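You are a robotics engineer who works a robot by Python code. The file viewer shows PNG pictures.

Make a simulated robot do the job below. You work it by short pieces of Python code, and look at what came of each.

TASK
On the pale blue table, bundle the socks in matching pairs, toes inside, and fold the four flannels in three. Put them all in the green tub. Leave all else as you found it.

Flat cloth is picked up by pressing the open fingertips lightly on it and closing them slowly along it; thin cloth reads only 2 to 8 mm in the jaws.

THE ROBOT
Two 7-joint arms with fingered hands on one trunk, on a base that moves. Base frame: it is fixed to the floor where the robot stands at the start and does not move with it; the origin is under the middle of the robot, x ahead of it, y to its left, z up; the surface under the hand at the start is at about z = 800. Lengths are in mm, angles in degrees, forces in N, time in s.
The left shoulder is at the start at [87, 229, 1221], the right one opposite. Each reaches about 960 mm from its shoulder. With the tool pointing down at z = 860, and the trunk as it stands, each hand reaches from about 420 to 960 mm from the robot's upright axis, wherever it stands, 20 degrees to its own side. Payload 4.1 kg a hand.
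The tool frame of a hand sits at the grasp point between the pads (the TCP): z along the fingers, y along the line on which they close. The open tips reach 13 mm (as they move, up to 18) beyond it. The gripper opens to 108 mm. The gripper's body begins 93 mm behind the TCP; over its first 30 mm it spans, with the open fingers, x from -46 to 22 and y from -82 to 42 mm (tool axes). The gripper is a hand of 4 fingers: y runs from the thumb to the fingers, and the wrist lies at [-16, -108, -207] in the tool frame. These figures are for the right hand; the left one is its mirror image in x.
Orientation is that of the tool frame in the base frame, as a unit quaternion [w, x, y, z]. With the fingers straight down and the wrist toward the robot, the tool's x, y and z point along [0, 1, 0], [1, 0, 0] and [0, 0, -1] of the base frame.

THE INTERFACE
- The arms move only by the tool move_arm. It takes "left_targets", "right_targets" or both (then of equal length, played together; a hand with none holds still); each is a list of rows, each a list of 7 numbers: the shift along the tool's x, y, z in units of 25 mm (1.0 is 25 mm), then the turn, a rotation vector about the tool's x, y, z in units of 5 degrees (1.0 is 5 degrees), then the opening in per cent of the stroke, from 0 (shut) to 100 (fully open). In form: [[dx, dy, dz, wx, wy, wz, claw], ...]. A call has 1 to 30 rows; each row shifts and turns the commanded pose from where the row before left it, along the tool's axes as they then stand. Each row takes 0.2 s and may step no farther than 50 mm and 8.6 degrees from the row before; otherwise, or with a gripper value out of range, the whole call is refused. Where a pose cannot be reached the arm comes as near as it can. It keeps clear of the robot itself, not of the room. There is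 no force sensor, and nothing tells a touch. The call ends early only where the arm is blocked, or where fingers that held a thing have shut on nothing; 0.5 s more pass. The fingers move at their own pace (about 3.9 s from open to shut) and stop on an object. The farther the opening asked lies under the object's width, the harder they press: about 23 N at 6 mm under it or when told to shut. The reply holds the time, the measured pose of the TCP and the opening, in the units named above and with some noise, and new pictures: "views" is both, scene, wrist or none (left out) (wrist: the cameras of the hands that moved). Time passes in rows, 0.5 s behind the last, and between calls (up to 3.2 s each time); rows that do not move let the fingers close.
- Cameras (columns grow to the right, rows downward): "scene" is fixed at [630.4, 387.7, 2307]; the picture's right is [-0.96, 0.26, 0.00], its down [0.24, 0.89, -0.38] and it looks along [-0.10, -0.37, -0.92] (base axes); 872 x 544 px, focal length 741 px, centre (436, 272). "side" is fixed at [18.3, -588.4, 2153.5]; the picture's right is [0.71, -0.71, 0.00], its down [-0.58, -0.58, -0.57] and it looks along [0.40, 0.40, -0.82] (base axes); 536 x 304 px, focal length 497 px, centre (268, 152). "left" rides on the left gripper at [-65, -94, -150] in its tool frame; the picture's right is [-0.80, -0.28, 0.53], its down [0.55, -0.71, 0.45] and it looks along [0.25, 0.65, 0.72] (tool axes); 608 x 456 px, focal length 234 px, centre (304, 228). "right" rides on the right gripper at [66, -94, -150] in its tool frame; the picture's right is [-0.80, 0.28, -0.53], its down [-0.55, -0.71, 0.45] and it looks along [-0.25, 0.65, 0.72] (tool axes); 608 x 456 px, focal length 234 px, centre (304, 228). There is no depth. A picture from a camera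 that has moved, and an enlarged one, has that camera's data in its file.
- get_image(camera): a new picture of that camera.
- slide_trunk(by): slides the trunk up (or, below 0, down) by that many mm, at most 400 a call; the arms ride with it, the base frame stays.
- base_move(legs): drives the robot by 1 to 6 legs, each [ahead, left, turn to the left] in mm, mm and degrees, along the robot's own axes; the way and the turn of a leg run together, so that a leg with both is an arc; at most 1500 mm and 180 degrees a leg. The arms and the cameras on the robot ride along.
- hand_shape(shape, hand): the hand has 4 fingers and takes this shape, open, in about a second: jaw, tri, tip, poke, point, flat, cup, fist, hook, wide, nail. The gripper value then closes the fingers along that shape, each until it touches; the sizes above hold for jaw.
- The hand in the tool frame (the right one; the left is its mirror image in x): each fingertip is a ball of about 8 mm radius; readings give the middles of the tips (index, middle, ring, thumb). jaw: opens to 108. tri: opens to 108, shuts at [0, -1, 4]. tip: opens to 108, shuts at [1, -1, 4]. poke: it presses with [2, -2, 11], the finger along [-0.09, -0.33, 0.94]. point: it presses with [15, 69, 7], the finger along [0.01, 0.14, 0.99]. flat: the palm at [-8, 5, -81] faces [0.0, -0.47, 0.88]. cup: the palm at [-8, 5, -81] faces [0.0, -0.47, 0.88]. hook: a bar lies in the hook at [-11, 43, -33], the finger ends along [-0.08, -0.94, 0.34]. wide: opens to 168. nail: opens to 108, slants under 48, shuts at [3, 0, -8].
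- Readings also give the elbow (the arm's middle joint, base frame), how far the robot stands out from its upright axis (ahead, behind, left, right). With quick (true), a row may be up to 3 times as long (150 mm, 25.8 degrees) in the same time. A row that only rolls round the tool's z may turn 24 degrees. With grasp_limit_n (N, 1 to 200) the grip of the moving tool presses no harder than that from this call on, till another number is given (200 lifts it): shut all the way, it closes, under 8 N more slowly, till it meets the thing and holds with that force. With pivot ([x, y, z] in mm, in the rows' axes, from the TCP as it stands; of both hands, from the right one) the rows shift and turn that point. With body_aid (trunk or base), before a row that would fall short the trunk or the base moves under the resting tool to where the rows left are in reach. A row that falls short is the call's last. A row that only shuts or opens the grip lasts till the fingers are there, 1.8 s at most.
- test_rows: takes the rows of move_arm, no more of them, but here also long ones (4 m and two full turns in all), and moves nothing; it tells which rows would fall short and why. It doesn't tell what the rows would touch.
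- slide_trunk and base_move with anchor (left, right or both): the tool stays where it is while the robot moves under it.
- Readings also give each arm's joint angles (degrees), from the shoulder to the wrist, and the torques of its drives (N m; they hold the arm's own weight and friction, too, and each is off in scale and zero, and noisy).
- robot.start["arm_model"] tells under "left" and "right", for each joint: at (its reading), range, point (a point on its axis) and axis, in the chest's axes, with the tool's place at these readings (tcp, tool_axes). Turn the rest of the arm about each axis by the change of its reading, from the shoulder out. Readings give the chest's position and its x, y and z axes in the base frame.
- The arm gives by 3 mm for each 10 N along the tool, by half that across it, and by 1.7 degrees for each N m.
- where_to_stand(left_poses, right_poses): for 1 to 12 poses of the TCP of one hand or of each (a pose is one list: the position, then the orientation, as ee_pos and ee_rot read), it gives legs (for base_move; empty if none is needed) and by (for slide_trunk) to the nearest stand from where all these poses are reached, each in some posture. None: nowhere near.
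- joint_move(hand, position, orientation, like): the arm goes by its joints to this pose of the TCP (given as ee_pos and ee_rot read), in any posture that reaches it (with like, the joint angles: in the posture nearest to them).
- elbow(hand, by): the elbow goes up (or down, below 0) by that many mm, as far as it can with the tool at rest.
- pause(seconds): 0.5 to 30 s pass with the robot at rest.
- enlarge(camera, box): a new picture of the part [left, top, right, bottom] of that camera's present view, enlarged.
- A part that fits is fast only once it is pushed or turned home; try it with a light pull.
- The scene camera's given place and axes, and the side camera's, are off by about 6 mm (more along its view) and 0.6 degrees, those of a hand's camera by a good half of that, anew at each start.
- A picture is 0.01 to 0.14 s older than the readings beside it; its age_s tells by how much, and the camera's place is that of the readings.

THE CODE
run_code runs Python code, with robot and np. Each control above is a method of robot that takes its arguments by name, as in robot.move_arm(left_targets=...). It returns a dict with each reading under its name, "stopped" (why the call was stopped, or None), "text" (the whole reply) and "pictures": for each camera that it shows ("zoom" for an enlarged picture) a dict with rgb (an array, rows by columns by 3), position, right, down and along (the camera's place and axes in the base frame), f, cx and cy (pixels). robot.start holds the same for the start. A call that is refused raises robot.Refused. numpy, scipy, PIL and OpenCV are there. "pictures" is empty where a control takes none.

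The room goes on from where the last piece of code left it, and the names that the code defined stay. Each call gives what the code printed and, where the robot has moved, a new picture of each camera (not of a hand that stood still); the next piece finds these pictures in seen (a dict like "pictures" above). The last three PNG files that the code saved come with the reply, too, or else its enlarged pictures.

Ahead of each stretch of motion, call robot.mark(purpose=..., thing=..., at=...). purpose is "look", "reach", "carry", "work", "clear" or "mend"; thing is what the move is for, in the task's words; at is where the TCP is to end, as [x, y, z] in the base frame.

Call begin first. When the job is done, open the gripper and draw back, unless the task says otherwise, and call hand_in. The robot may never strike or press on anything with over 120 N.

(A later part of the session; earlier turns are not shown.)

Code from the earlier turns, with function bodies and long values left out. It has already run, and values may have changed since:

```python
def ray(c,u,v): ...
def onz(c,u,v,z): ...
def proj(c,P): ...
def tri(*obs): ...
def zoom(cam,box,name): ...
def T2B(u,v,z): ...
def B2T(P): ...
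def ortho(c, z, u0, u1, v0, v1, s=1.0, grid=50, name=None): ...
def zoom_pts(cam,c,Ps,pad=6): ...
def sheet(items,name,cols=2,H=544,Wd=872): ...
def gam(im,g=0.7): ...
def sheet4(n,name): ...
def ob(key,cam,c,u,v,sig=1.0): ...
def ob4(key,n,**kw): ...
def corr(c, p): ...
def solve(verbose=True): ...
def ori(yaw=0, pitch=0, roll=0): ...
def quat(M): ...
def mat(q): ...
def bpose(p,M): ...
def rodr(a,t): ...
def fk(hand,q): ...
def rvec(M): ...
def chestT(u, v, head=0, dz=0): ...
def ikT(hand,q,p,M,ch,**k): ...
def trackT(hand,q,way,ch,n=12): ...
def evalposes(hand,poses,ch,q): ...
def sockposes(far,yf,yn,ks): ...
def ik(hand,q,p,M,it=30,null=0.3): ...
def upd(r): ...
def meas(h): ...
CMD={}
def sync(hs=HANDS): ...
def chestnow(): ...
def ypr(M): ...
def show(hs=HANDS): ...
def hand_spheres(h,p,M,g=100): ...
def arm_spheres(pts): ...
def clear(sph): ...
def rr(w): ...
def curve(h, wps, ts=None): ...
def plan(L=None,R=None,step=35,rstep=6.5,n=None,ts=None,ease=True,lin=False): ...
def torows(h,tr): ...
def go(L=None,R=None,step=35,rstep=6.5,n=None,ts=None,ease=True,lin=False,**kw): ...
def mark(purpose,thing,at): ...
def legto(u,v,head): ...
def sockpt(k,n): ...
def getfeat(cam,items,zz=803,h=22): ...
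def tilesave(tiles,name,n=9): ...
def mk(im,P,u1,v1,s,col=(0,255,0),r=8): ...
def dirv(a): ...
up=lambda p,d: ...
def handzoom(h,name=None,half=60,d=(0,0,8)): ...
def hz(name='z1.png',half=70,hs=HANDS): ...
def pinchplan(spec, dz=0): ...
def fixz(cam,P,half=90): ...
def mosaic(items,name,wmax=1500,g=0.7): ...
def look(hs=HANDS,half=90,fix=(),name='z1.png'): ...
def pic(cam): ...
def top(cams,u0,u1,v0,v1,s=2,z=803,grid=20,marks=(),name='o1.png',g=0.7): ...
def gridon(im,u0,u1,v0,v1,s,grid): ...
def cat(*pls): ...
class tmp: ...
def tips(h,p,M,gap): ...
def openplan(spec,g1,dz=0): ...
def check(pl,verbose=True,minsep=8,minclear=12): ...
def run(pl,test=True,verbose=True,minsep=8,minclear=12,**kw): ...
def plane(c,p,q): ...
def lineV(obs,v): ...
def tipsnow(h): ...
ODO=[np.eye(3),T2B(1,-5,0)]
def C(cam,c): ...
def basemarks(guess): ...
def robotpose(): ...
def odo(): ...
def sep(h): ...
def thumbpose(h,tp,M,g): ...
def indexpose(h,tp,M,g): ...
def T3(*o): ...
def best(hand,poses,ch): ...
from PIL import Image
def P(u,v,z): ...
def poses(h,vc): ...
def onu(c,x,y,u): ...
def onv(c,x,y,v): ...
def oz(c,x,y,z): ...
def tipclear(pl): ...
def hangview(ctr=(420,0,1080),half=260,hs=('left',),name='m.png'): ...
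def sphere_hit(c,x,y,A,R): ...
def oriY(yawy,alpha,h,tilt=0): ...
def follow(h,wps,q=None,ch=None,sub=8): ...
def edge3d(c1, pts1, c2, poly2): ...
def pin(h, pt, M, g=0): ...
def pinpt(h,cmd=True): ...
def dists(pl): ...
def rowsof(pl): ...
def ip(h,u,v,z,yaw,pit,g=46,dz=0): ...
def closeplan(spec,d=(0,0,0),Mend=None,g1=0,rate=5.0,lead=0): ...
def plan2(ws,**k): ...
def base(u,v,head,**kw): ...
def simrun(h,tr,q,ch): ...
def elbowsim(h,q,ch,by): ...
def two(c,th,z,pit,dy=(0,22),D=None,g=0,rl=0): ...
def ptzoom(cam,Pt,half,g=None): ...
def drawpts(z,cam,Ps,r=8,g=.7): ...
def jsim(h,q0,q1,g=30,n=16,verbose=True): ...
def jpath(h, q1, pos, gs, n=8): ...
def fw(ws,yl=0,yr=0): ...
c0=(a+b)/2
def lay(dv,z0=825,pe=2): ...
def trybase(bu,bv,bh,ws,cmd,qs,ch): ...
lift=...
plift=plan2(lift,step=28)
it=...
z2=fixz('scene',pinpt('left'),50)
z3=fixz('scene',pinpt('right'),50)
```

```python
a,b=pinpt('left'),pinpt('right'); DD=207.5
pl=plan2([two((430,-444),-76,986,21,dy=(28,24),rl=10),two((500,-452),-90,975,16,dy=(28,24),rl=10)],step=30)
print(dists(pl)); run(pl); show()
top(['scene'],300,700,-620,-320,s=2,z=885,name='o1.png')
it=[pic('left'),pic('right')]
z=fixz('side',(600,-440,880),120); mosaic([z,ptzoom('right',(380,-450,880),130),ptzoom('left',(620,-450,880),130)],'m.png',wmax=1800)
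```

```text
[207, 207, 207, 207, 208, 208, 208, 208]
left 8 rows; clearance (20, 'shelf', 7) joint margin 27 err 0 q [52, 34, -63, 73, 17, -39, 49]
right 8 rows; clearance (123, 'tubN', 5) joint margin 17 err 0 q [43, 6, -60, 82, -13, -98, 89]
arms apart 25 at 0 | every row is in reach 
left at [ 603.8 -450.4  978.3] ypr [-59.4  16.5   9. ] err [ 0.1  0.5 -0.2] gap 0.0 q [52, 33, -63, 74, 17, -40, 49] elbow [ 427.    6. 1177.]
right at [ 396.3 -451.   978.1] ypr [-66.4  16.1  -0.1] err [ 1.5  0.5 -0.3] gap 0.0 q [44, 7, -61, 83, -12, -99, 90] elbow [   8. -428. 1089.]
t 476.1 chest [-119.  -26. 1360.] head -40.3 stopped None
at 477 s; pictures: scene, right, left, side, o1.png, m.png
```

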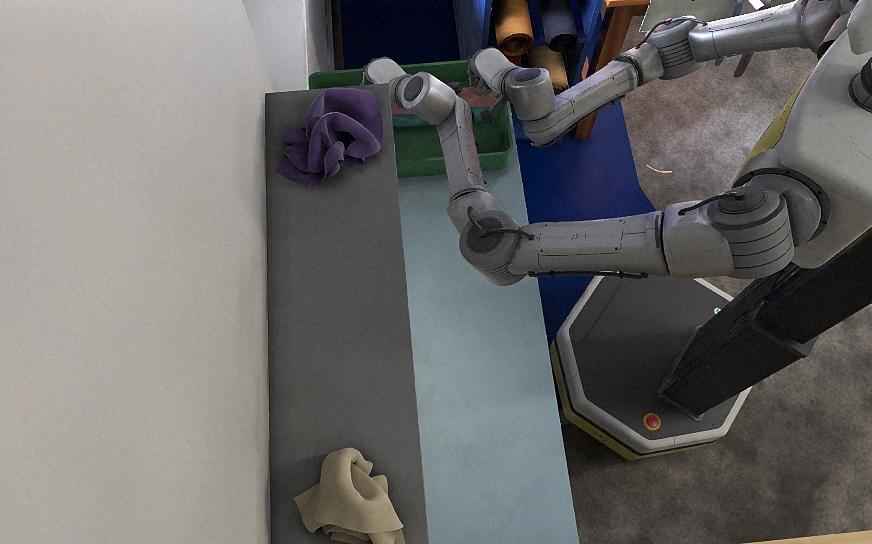

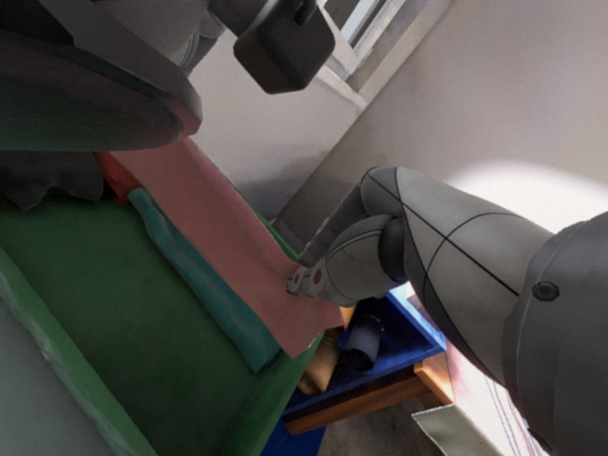

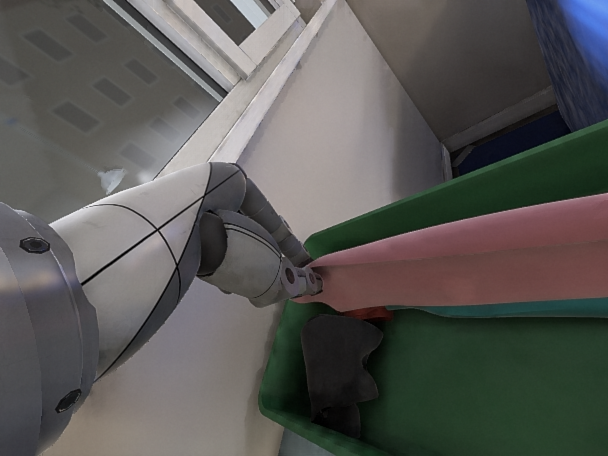

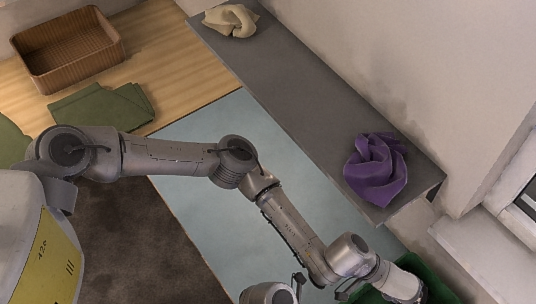

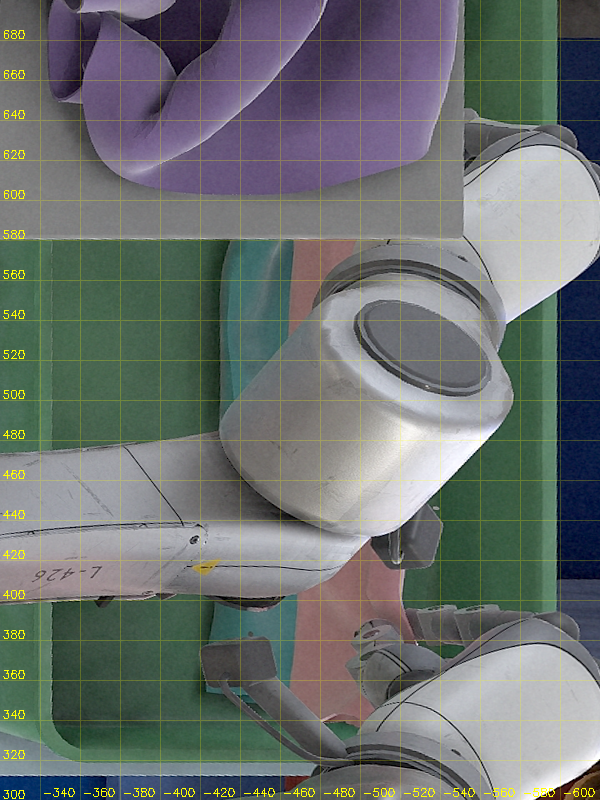

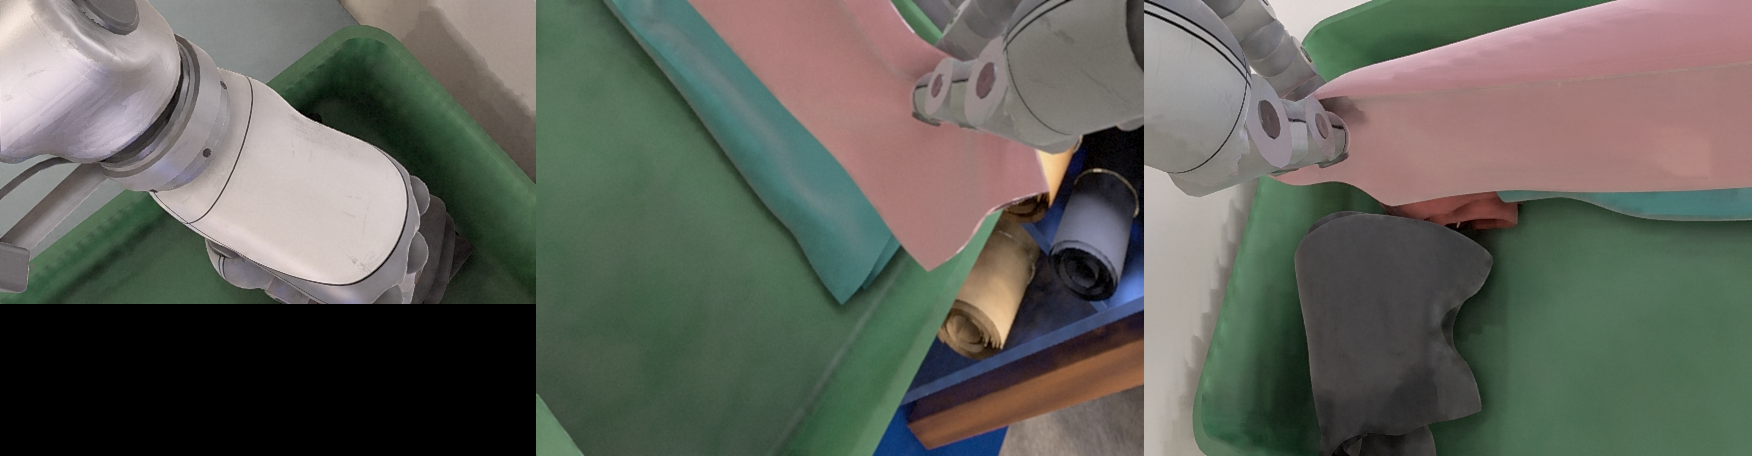

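```python
K=dict(dy=(28,24),rl=10)
pl=plan2([two((501,-454),-90,930,12,**K),two((501,-452),-90,898,9,**K),two((501,-437),-90,869,4,**K),two((501,-417),-90,846,-1,**K),two((501,-398),-90,828,-4,**K)],step=18)
print(dists(pl),tipclear(pl)); run(pl); show()
mosaic([ptzoom('right',(420,-420,820),110),ptzoom('left',(580,-420,820),110)],'m.png',wmax=1800)
top(['scene'],300,700,-620,-320,s=2,z=812,name='o1.png')
```

```text
[207, 207, 207, 208, 207, 207, 207, 208, 208, 208, 207] {'left': (20, 'table', 10, 0), 'right': (20, 'table', 10, 0)}
left 11 rows; clearance (19, 'tubL', 10) joint margin 48 err 0 q [54, 25, -74, 51, 43, -37, 30]
right 11 rows; clearance (19, 'tubL', 10) joint margin 18 err 0 q [40, -1, -59, 63, 1, -83, 91]
arms apart 27 at 0 | every row is in reach 
left at [ 605.2 -396.7  831.5] ypr [-62.9  -3.9   9.9] err [-0.   1.3 -0.1] gap 0.0 q [54, 26, -74, 52, 41, -38, 31] elbow [ 402.  -42. 1165.]
right at [ 397.4 -398.7  832.3] ypr [-66.2  -3.7   0. ] err [1.1 0.  0.8] gap 0.0 q [40, 0, -60, 65, 1, -84, 92] elbow [  15. -379. 1070.]
t 479.3 chest [-119.  -26. 1359.] head -40.3 stopped None
at 479 s; pictures: scene, right, left, side, m.png, o1.png
```

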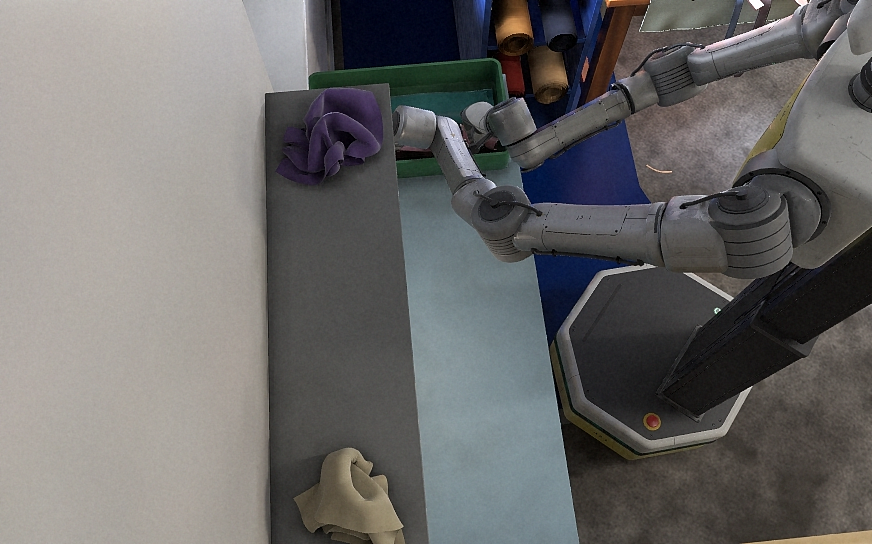

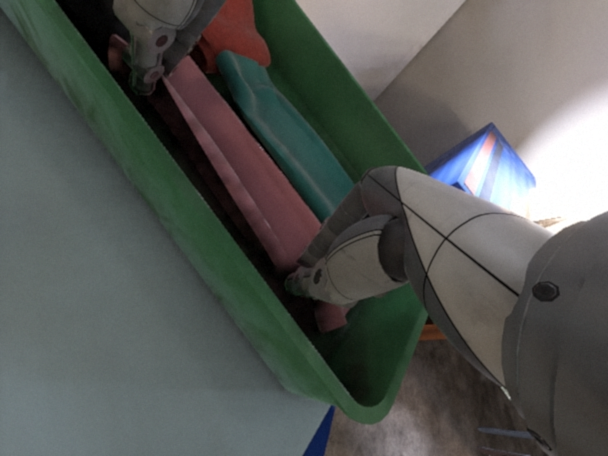

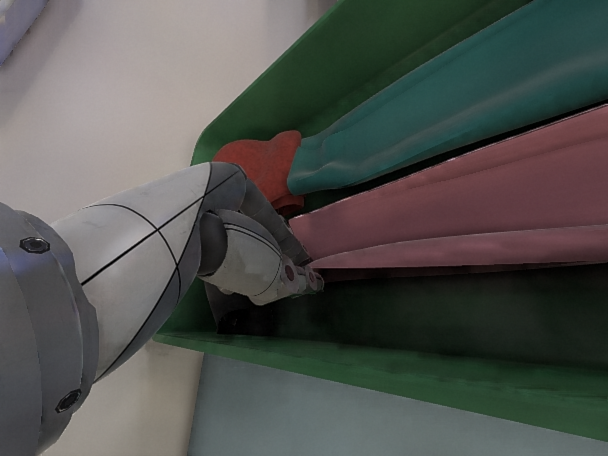

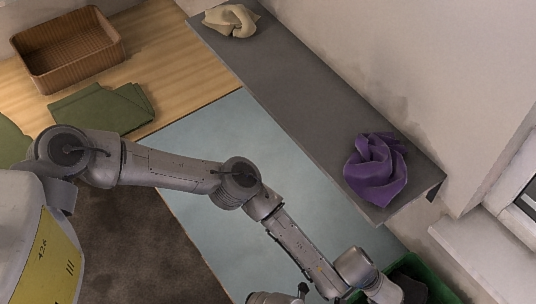

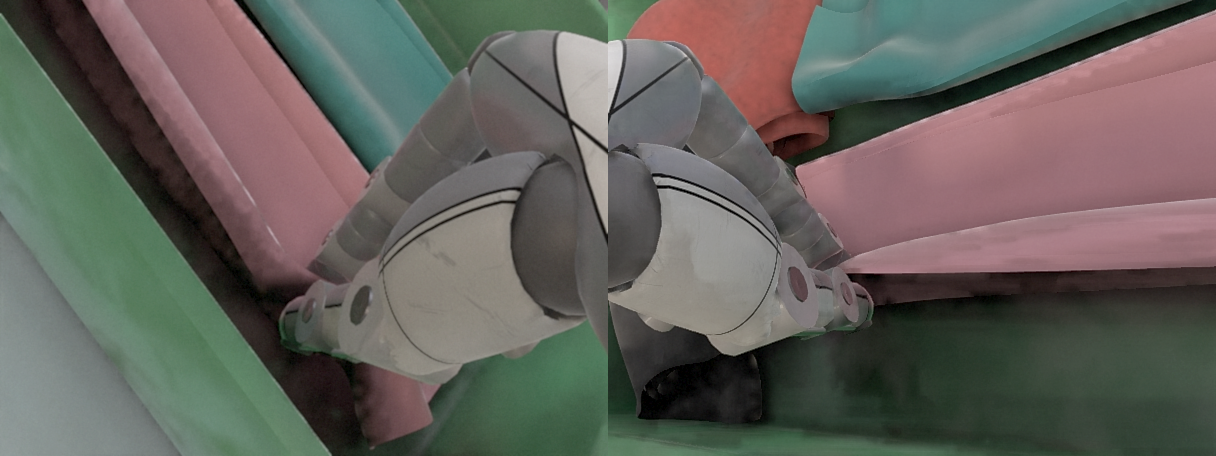

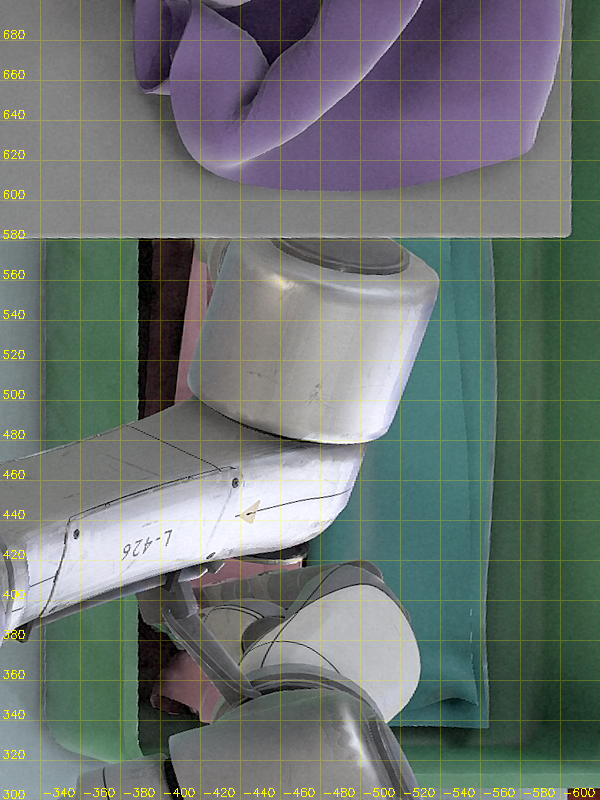

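```python
with tmp() as t:
    t.add(closeplan({'left':'index','right':'index'},d=(0,-1,-2),g1=22,rate=6))
    pL,ML,gL=CMD['left']; pR,MR,gR=CMD['right']
    t.add(plan(L=[(pL+[0,-1,22],ML,24),(pL+[-8,-10,62],ML,28)],R=[(pR+[0,-1,22],MR,24),(pR+[-2,-14,62],MR,28)],step=20))
pl=t.pl
print(tipclear(pl)); mark('clear','pink flannel',pl['right'][-1][0])
run(pl,minclear=4); show()
mosaic([ptzoom('right',(440,-420,820),150),ptzoom('left',(560,-420,820),150)],'m.png',wmax=1800)
```

```text
{'left': (8, 'tubL', 5, 1), 'right': (9, 'tubL', 5, 1)}
left 9 rows; clearance (4, 'tubL', 3) joint margin 48 err 0 q [55, 32, -71, 66, 40, -47, 34]
right 9 rows; clearance (4, 'tubL', 4) joint margin 22 err 0 q [42, 2, -58, 75, 4, -93, 90]
arms apart 24 at 8 | every row is in reach 
left at [ 592.7 -398.6  892.4] ypr [-62.8  -3.9   9.9] err [0.5 0.8 0. ] gap 29.8 q [56, 32, -73, 67, 40, -47, 36] elbow [ 428.  -16. 1192.]
right at [ 391.1 -403.5  892.5] ypr [-66.2  -3.7  -0.1] err [1.1 0.3 0.2] gap 27.5 q [41, 2, -57, 76, 2, -93, 89] elbow [  12. -399. 1075.]
t 481.6 chest [-119.  -26. 1359.] head -40.3 stopped None
at 482 s; pictures: scene, right, left, side, m.png
```

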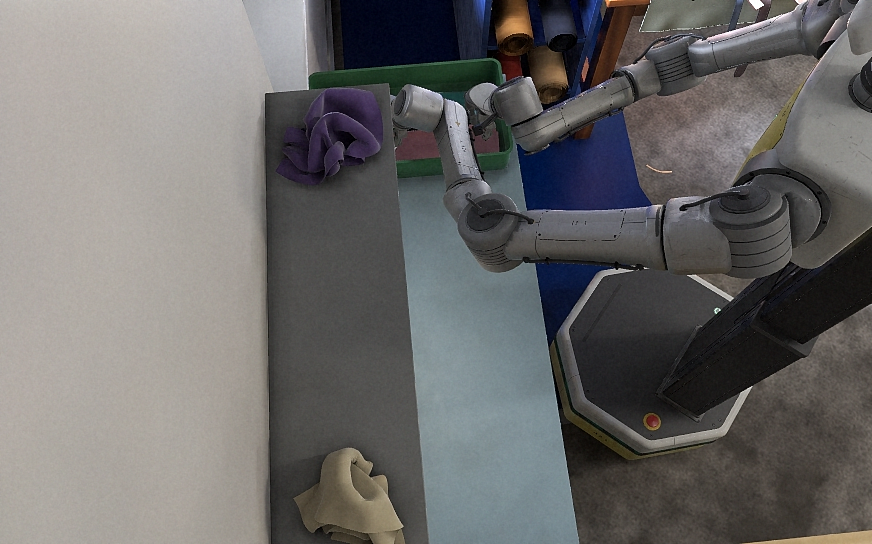

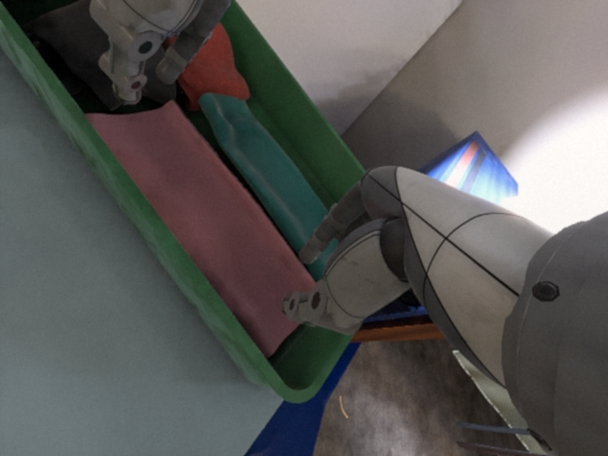

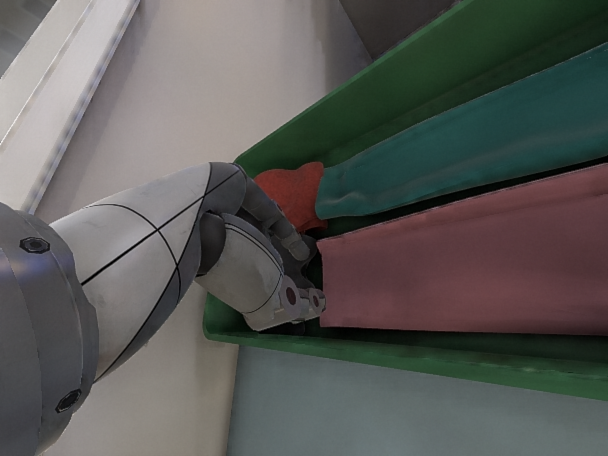

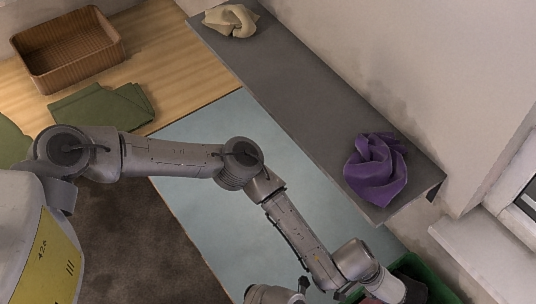

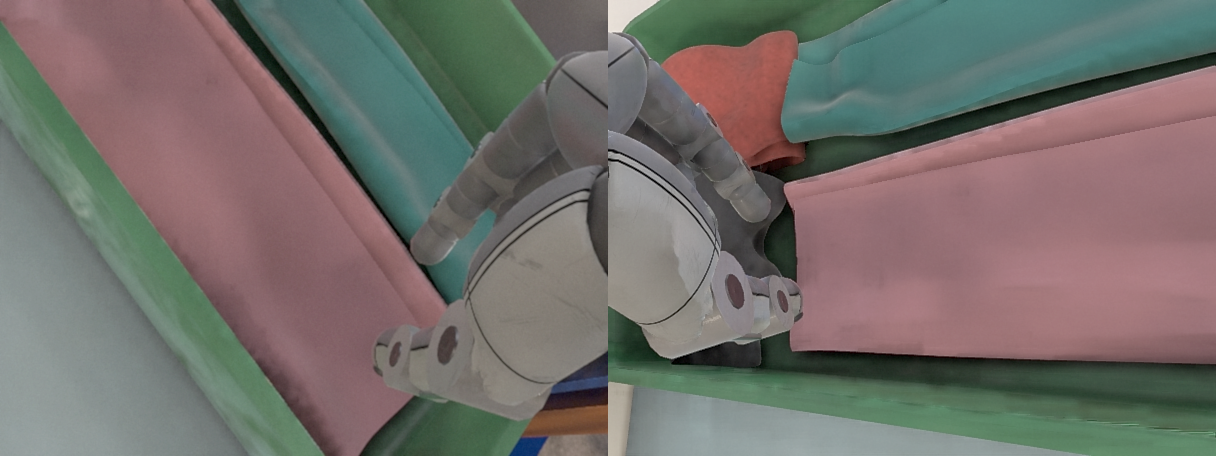

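```python
pz=[fixz('scene',(690,-215,1225),120),fixz('side',(690,-215,1225),135)]
bz=[fixz('scene',(685,385,1225),125),fixz('side',(685,385,1225),125)]
def big(z,s): return np.array(Image.fromarray(z['rgb']).resize((int(z['rgb'].shape[1]*s),int(z['rgb'].shape[0]*s)),Image.LANCZOS))
print(mosaic([pz[0],big(pz[1],1.7)],'p.png',wmax=1900,g=.6)); print(mosaic([bz[0],big(bz[1],1.7)],'b.png',wmax=1900,g=.8))
```

```text
[(0, 0), (872, 0)]
[(0, 0), (872, 0)]
at 482 s; pictures: p.png, b.png
```

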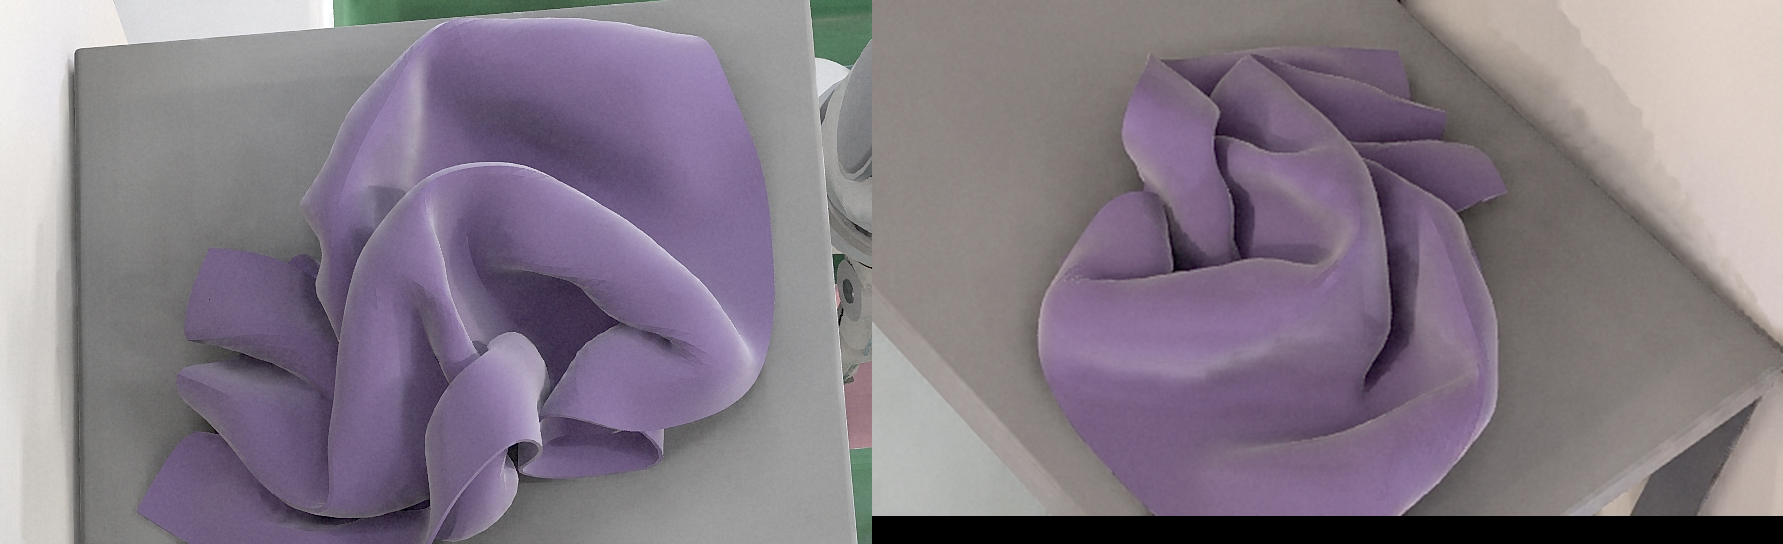

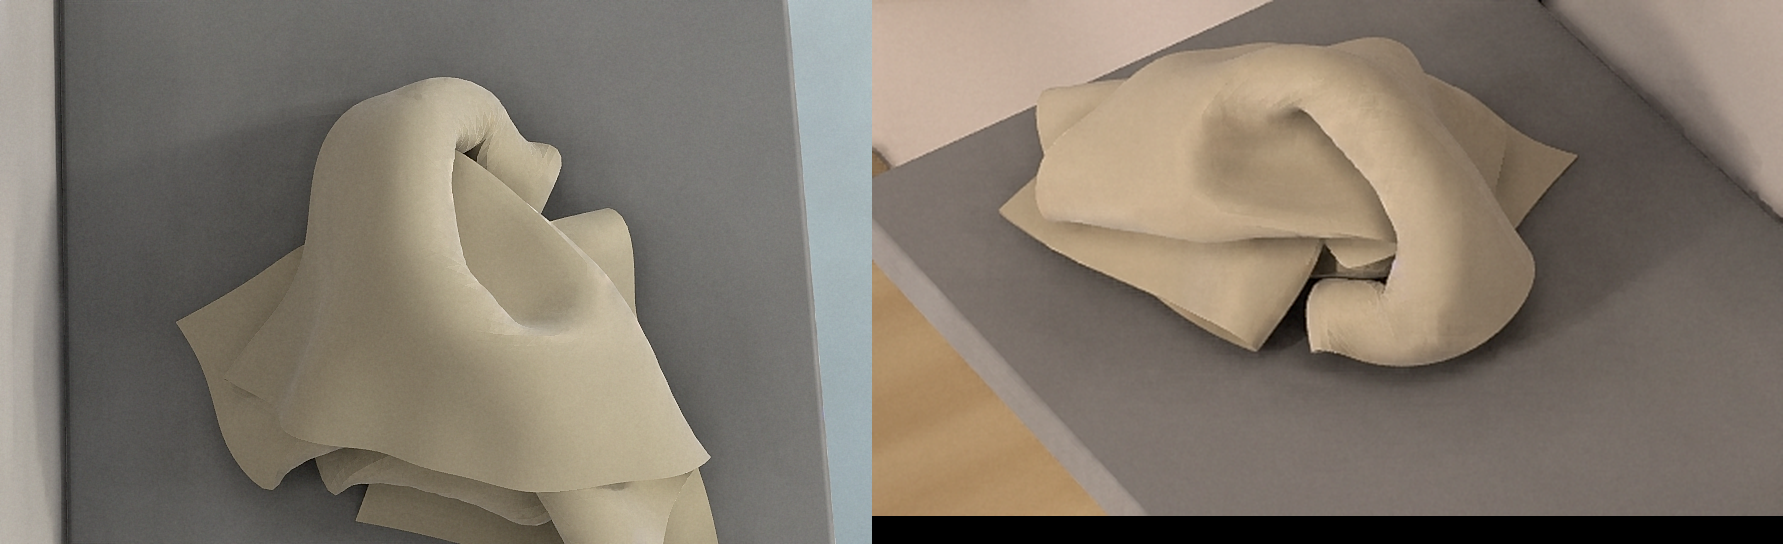

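```python
pz=[fixz('scene',(710,-165,1220),85),fixz('side',(715,-165,1225),85)]
print(mosaic([pz[0],big(pz[1],1.7)],'p.png',wmax=1900,g=.6))
cp=[C('scene',pz[0]),C('side',pz[1])]
bz=[fixz('scene',(660,400,1220),100),fixz('side',(640,425,1220),85)]
print(mosaic([bz[0],big(bz[1],1.7)],'b.png',wmax=1900,g=.8))
cb=[C('scene',bz[0]),C('side',bz[1])]
```

```text
[(0, 0), (872, 0)]
[(0, 0), (872, 0)]
at 482 s; pictures: p.png, b.png
```

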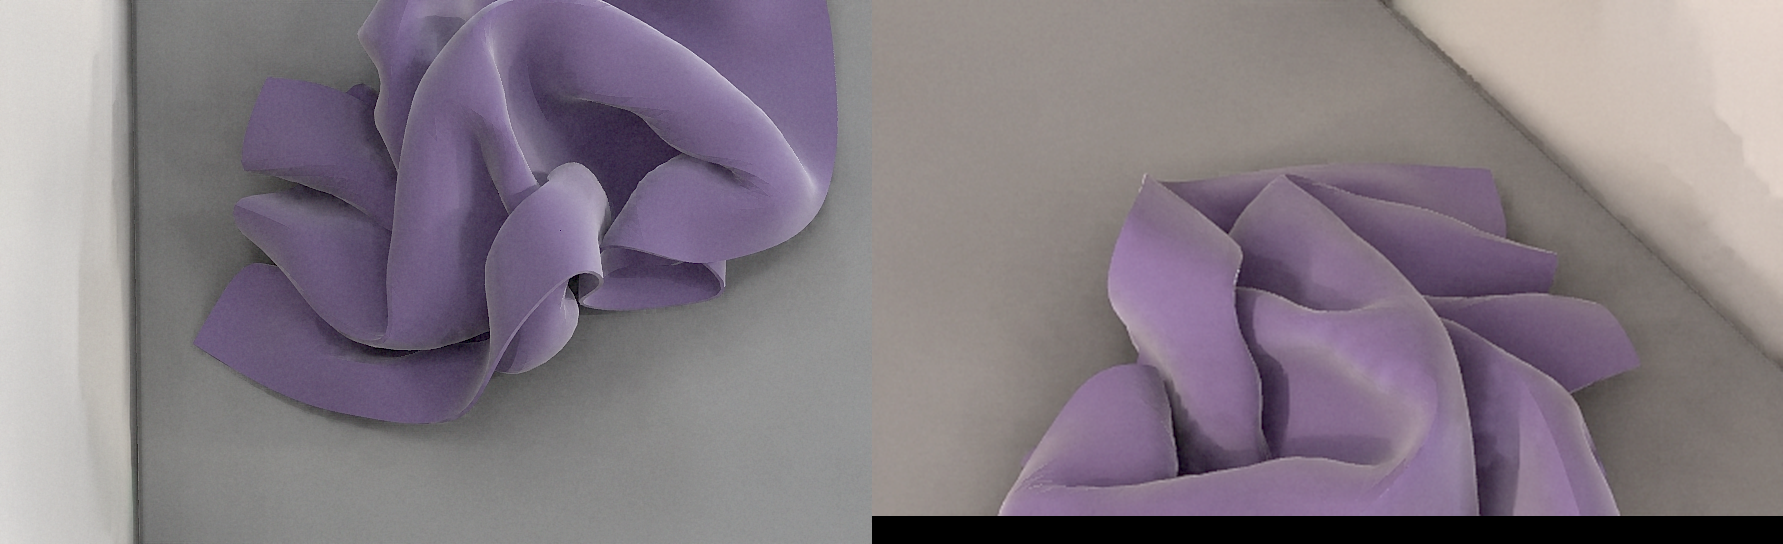

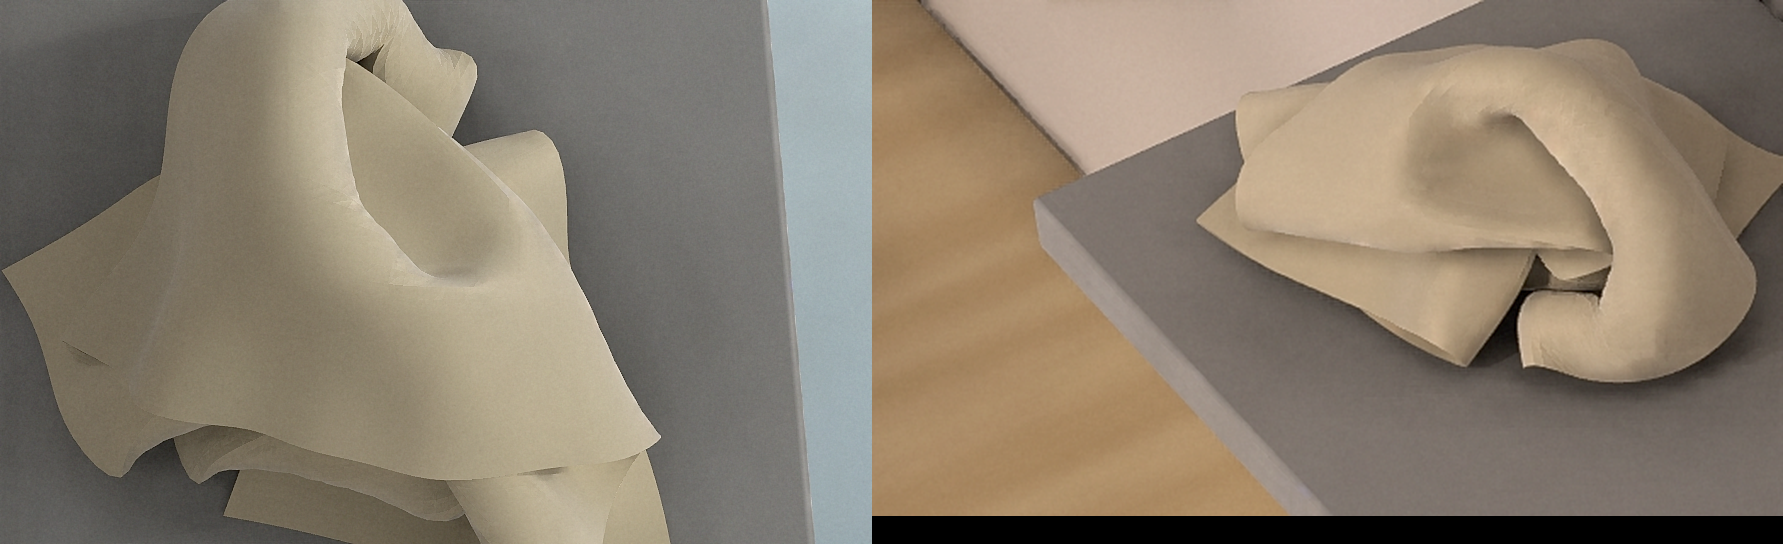

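```python
s=1.7
def sd(x,y): return ((x-872)/s,y/s)
print('purple corner',T3((cp[0],193,342),(cp[1],*sd(1490,169))),oz(cp[0],193,342,1201))
print('purple corner2',T3((cp[0],268,78),(cp[1],*sd(1638,368))))
print('curl edge',edge3d(cp[0],[(470,405),(495,365),(520,320),(560,282),(590,272),(603,290)],cp[1],[sd(1300,170),sd(1220,180),sd(1160,181),sd(1145,175),sd(1130,215),sd(1108,285),sd(1120,320)]))
print('ridge tips',T3((cp[0],387,340),(cp[1],*sd(1285,175))))
print('beige front corner',oz(cb[1],*sd(1198,221),1202),'edge pts',oz(cb[1],*sd(1232,185),1202),oz(cb[1],*sd(1290,281),1202),oz(cb[1],*sd(1360,310),1202),'shelf corner',oz(cb[1],*sd(1035,200),1200),oz(cb[1],*sd(1328,515),1200))
print('scene edge',oz(cb[0],648,450,1202),oz(cb[0],668,543,1202),'shelf edge',oz(cb[0],798,400,1200),oz(cb[0],812,540,1200))
ch0=chestT(-215,-34,0,170)
for h,sg in(('right',-1),('left',1)):
    for al in(108,130,150,170):
        row=[]
        for yw in(-60,-30,0,30,60,90):
            M=oriY(yw*-sg,al,h); p=pin(h,(420,-34,1130),M,30)[0]
            bestm=(-1e9,)
            for seed in([40,40,-80,90,-60,-60,100],[40,40,-80,90,60,60,-60],[50,30,-60,100,0,-50,-60],[50,30,-60,100,0,50,0],[50,60,-100,100,-100,60,0]):
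                q,e1,e2,m,pts=ikT(h,np.array(seed,float),p,M,ch0,it=25,null=.5); sc=m if e1<2 and e2<1 else -e1-e2
                bestm=max(bestm,(round(sc),q.round().astype(int).tolist(),int(pts[3][2]),int(pts[5][2])))
            row.append(bestm[0])
        print(h,al,row)
    break
```

```text
purple corner (array([ 781., -158., 1203.]), [0.7, 0.7]) [ 781.9 -160.1 1201. ]
purple corner2 (array([ 754., -229., 1224.]), [1.1, 1.1])
curl edge [([702.0, -122.0, 1220.0], 0.0), ([693.0, -126.0, 1232.0], 0.0), ([684.0, -132.0, 1246.0], 0.0), ([672.0, -139.0, 1251.0], 0.1), ([664.0, -144.0, 1247.0], 0.1), ([662.0, -145.0, 1235.0], 0.2)]
ridge tips (array([ 723., -141., 1226.]), [0.1, 0.1])
beige front corner [ 611.1  453.3 1202. ] edge pts [ 627.   460.9 1202. ] [ 619.   416.7 1202. ] [ 628.5  395.1 1202. ] shelf corner [ 579.   490.3 1200. ] [ 578.8  332.9 1200. ]
scene edge [ 613.8  431.7 1202. ] [ 610.7  452.7 1202. ] shelf edge [ 577.6  423.9 1200. ] [ 577.2  455.2 1200. ]
right 108 [33, 44, 57, 46, -12, -78]
right 130 [32, 44, 52, 42, -9, -51]
right 150 [23, 38, 46, 34, 0, -29]
right 170 [5, 22, 34, 32, 22, -6]
at 482 s; pictures: none, as the robot has not moved
```

```python
WL=[((560,-402,945),ori(-58,4,8),36),((490,-385,1050),ori(-48,14,4),42),((485,-320,1200),ori(-34,22),46),((540,-230,1315),ori(-22,22),46),((630,-160,1322),ori(-14,20),46),((668,-146,1300),ori(-12,18),46)]
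WR=[((375,-420,945),ori(-66,0),30),((320,-465,990),ori(-62,10),30),((280,-500,1020),ori(-56,20),30),((260,-515,1030),ori(-50,28),30),((255,-520,1032),ori(-45,34),30),((252,-522,1033),ori(-42,38),30)]
follow('left',[w[:2] for w in WL]); 
pl=plan(L=WL,R=WR,step=34); print(tipclear(pl)); check(pl)
```

```text
[ 560 -402  945] margin 56 err 0 q [51, 37, -66, 83, 27, -53, 49] elbow [ 425.   28. 1185.] wrist [ 484. -305. 1144.] 31 shelf
[ 490 -385 1050] margin 36 err 0 q [46, 41, -59, 108, 13, -72, 67] elbow [ 426.   65. 1178.] wrist [ 387. -269. 1225.] 53 shelf
[ 485 -320 1200] margin 16 err 0 q [51, 49, -53, 128, 15, -94, 78] elbow [ 455.   94. 1237.] wrist [ 347. -207. 1351.] 58 shelf
[ 540 -230 1315] margin 11 err 0 q [64, 69, -52, 133, 36, -98, 87] elbow [ 471.  167. 1372.] wrist [ 381. -148. 1466.] 60 shelf
[ 630 -160 1322] margin 12 err 0 q [68, 83, -59, 125, 42, -85, 87] elbow [ 447.  234. 1425.] wrist [ 467. -103. 1479.] 138 wall
[ 668 -146 1300] margin 20 err 0 q [69, 84, -64, 119, 42, -79, 87] elbow [ 445.  239. 1428.] wrist [ 508.  -95. 1463.] 98 wall
{'left': (21, 'tubL', 0, 1), 'right': (30, 'tubL', 0, 1)}
left 22 rows; clearance (31, 'shelf', 0) joint margin 11 err 0 q [52, 74, -39, 117, 37, -89, 76]
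right 22 rows; clearance (62, 'tubN', 0) joint margin 12 err 0 q [24, 37, -61, 117, -34, -73, 82]
arms apart -23 at 4 | every row is in reach
at 482 s; pictures: scene, side
```

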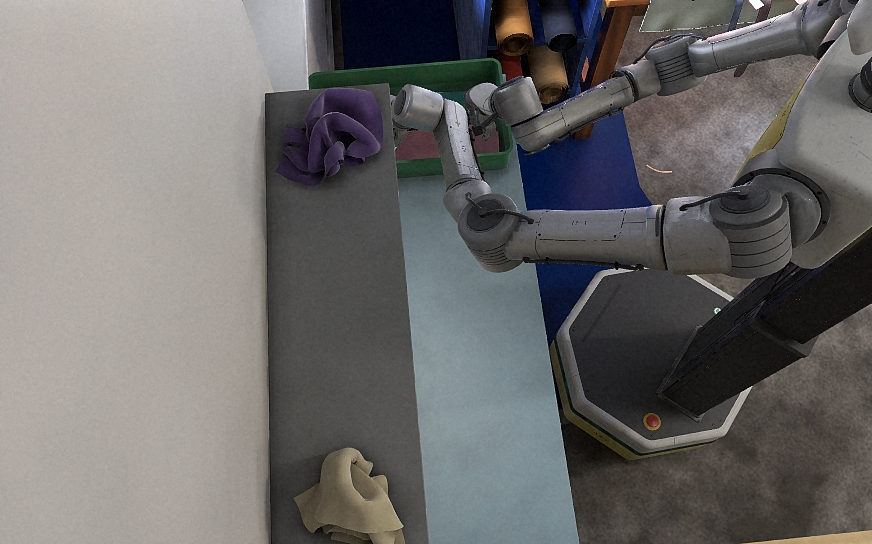

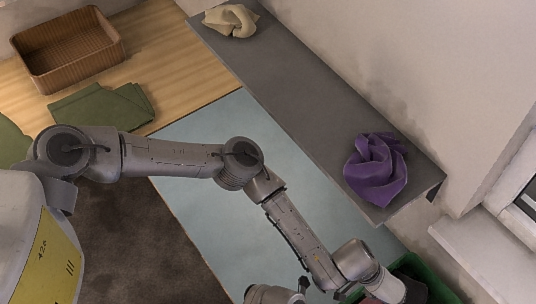

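```python
WL=[((572,-404,940),ori(-60,3,8),34),((520,-400,1030),ori(-52,16,4),40),((505,-365,1170),ori(-42,32),46),((545,-280,1300),ori(-30,36),46),((625,-175,1322),ori(-18,27),46),((664,-148,1304),ori(-14,22),46)]
WR=[((362,-425,942),ori(-66,0),30),((285,-490,975),ori(-64,8),30),((235,-545,990),ori(-58,16),30),((222,-560,995),ori(-52,24),30),((218,-565,997),ori(-47,30),30),((215,-568,998),ori(-44,34),30)]
follow('left',[w[:2] for w in WL]); follow('right',[w[:2] for w in WR])
pl=plan(L=WL,R=WR,step=34); print(tipclear(pl)); check(pl)
```

```text
[ 572 -404  940] margin 56 err 0 q [52, 36, -66, 79, 30, -50, 45] elbow [ 426.   22. 1190.] wrist [ 502. -307. 1141.] 28 shelf
[ 520 -400 1030] margin 43 err 0 q [45, 40, -58, 101, 12, -62, 62] elbow [ 422.   66. 1170.] wrist [ 422. -272. 1200.] 37 shelf
[ 505 -365 1170] margin 25 err 0 q [43, 44, -51, 119, -1, -75, 71] elbow [ 428.   95. 1178.] wrist [ 366. -218. 1288.] 50 shelf
[ 545 -280 1300] margin 15 err 0 q [48, 54, -41, 129, 7, -92, 71] elbow [ 456.  126. 1246.] wrist [ 372. -161. 1404.] 56 shelf
[ 625 -175 1322] margin 15 err 0 q [49, 71, -36, 126, 27, -91, 76] elbow [ 456.  214. 1326.] wrist [ 449. -101. 1457.] 63 shelf
[ 664 -148 1304] margin 19 err 0 q [53, 78, -44, 120, 34, -84, 80] elbow [ 450.  237. 1366.] wrist [ 495.  -89. 1455.] 105 wall
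[ 362 -425  942] margin 14 err 0 q [41, 8, -57, 87, 1, -101, 88] elbow [ -13. -428. 1079.] wrist [ 303. -333. 1149.] 54 tubN
[ 285 -490  975] margin 12 err 0 q [33, 19, -54, 105, -7, -102, 81] elbow [ -95. -469. 1059.] wrist [ 211. -375. 1165.] 86 tubN
[ 235 -545  990] margin 14 err 0 q [24, 26, -48, 113, -15, -92, 71] elbow [-174. -478. 1044.] wrist [ 136. -417. 1159.] 125 tubN
[ 222 -560  995] margin 25 err 0 q [17, 28, -44, 115, -23, -79, 66] elbow [-218. -462. 1030.] wrist [  97. -426. 1140.] 159 tubN
[ 218 -565  997] margin 29 err 0 q [12, 29, -42, 115, -29, -68, 65] elbow [-248. -449. 1024.] wrist [  72. -432. 1122.] 171 tubN
[ 215 -568  998] margin 29 err 0 q [9, 29, -40, 114, -32, -60, 65] elbow [-267. -440. 1021.] wrist [  56. -437. 1109.] 177 tubN
{'left': (22, 'tubL', 0, 1), 'right': (30, 'tubL', 0, 1)}
left 21 rows; clearance (28, 'shelf', 1) joint margin 14 err 0 q [46, 70, -32, 119, 31, -90, 72]
right 21 rows; clearance (60, 'tubN', 0) joint margin 12 err 0 q [19, 42, -56, 115, -31, -67, 83]
arms apart 10 at 3 | every row is in reach
at 482 s; pictures: scene, side
```

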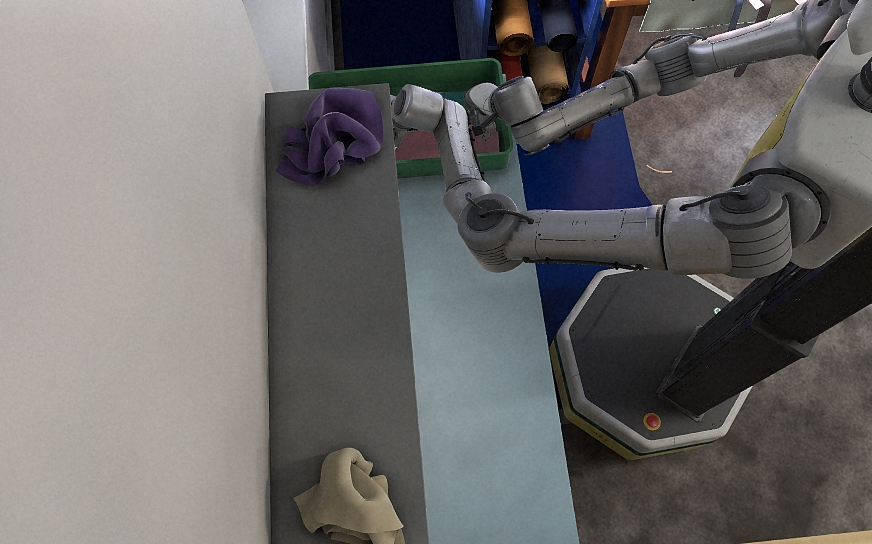

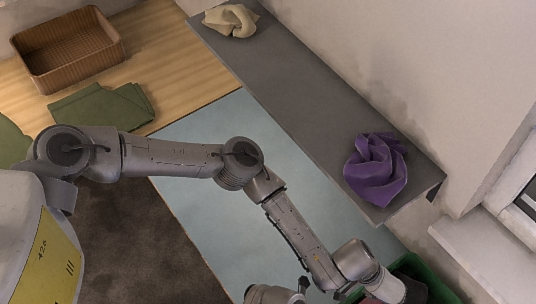

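```python
mark('reach','purple flannel',(674,-146,1238))
run(pl,verbose=False); show()
zl=ptzoom('left',(680,-160,1235),85); zs=fixz('side',(680,-160,1245),75); zc=fixz('scene',(680,-160,1245),75)
print(mosaic([zl,zs,zc],'m.png',wmax=2100,g=.6))
```

```text
left at [ 665.7 -147.3 1303.1] ypr [-14.1  22.1  -0.1] err [ 1.7  0.7 -0.9] gap 47.3 q [46, 68, -30, 120, 29, -92, 70] elbow [ 464.  210. 1298.]
right at [ 215.4 -567.3  998.3] ypr [-43.9  33.9   0. ] err [0.4 0.7 0.3] gap 30.1 q [22, 45, -60, 115, -31, -68, 88] elbow [-260. -541. 1100.]
t 486.3 chest [-120.  -25. 1360.] head -40.3 stopped None
[(0, 0), (608, 0), (1144, 0)]
at 486 s; pictures: scene, right, left, side
```

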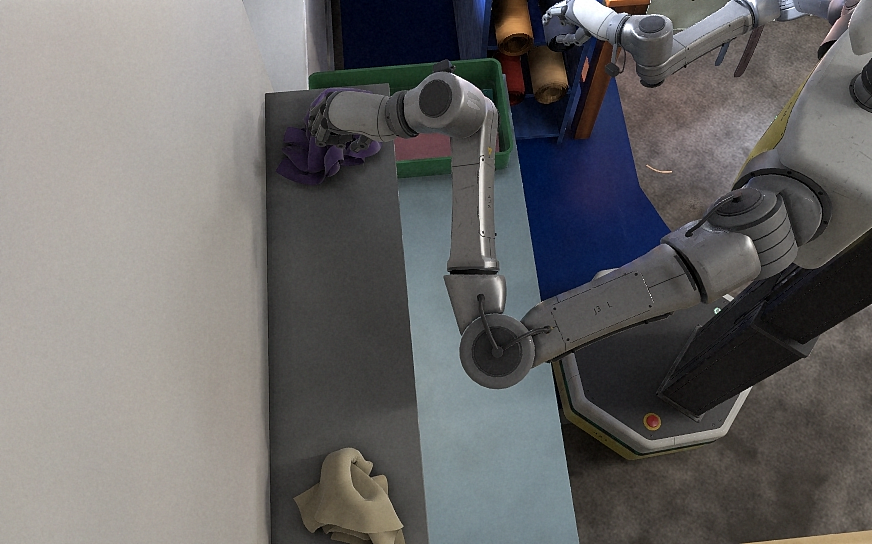

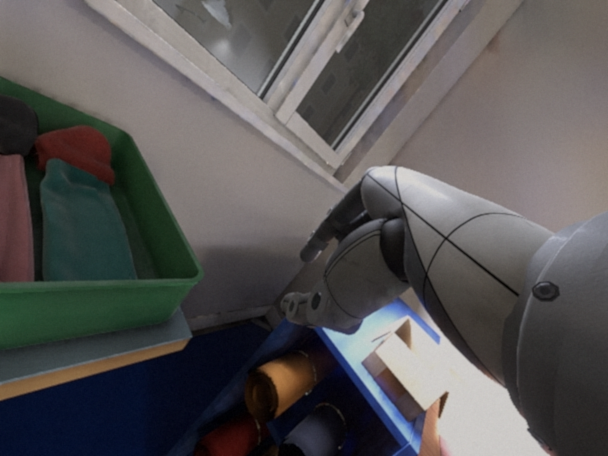

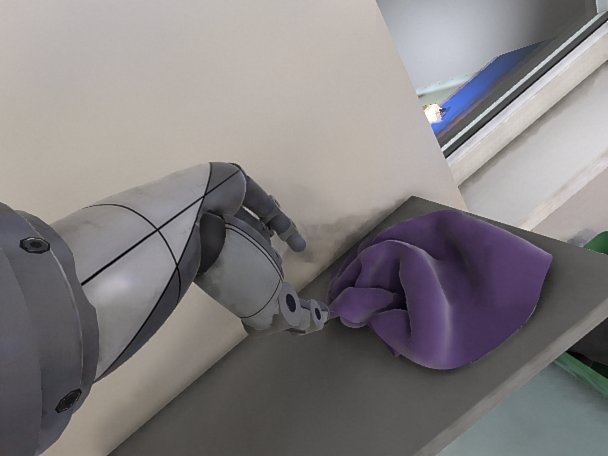

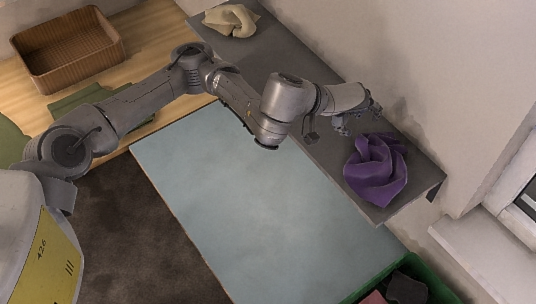

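View m.png

```text
The path m.png is not an absolute path, it should start with `/`. Maybe you meant /m.png?
```

```python
Mg=ori(-12,18); tg=pin('left',(678,-146,1238),Mg,46); T=tips('left',tg[0],Mg,50); print(np.round(T,1))
PT=list(T)+[(672,-139,1251),(781,-158,1203)]
ims=[drawpts(zl,'left',PT,g=.6),drawpts(zs,'side',PT,g=.6),drawpts(pz[0],'scene',PT,g=.6)]
print(mosaic(ims,'m2.png',wmax=1500,g=1))
```

```text
[[ 708.6 -153.8 1247.7]
 [ 647.4 -138.2 1228.3]]
[(0, 0), (608, 0), (0, 456)]
at 486 s; pictures: m2.png
```

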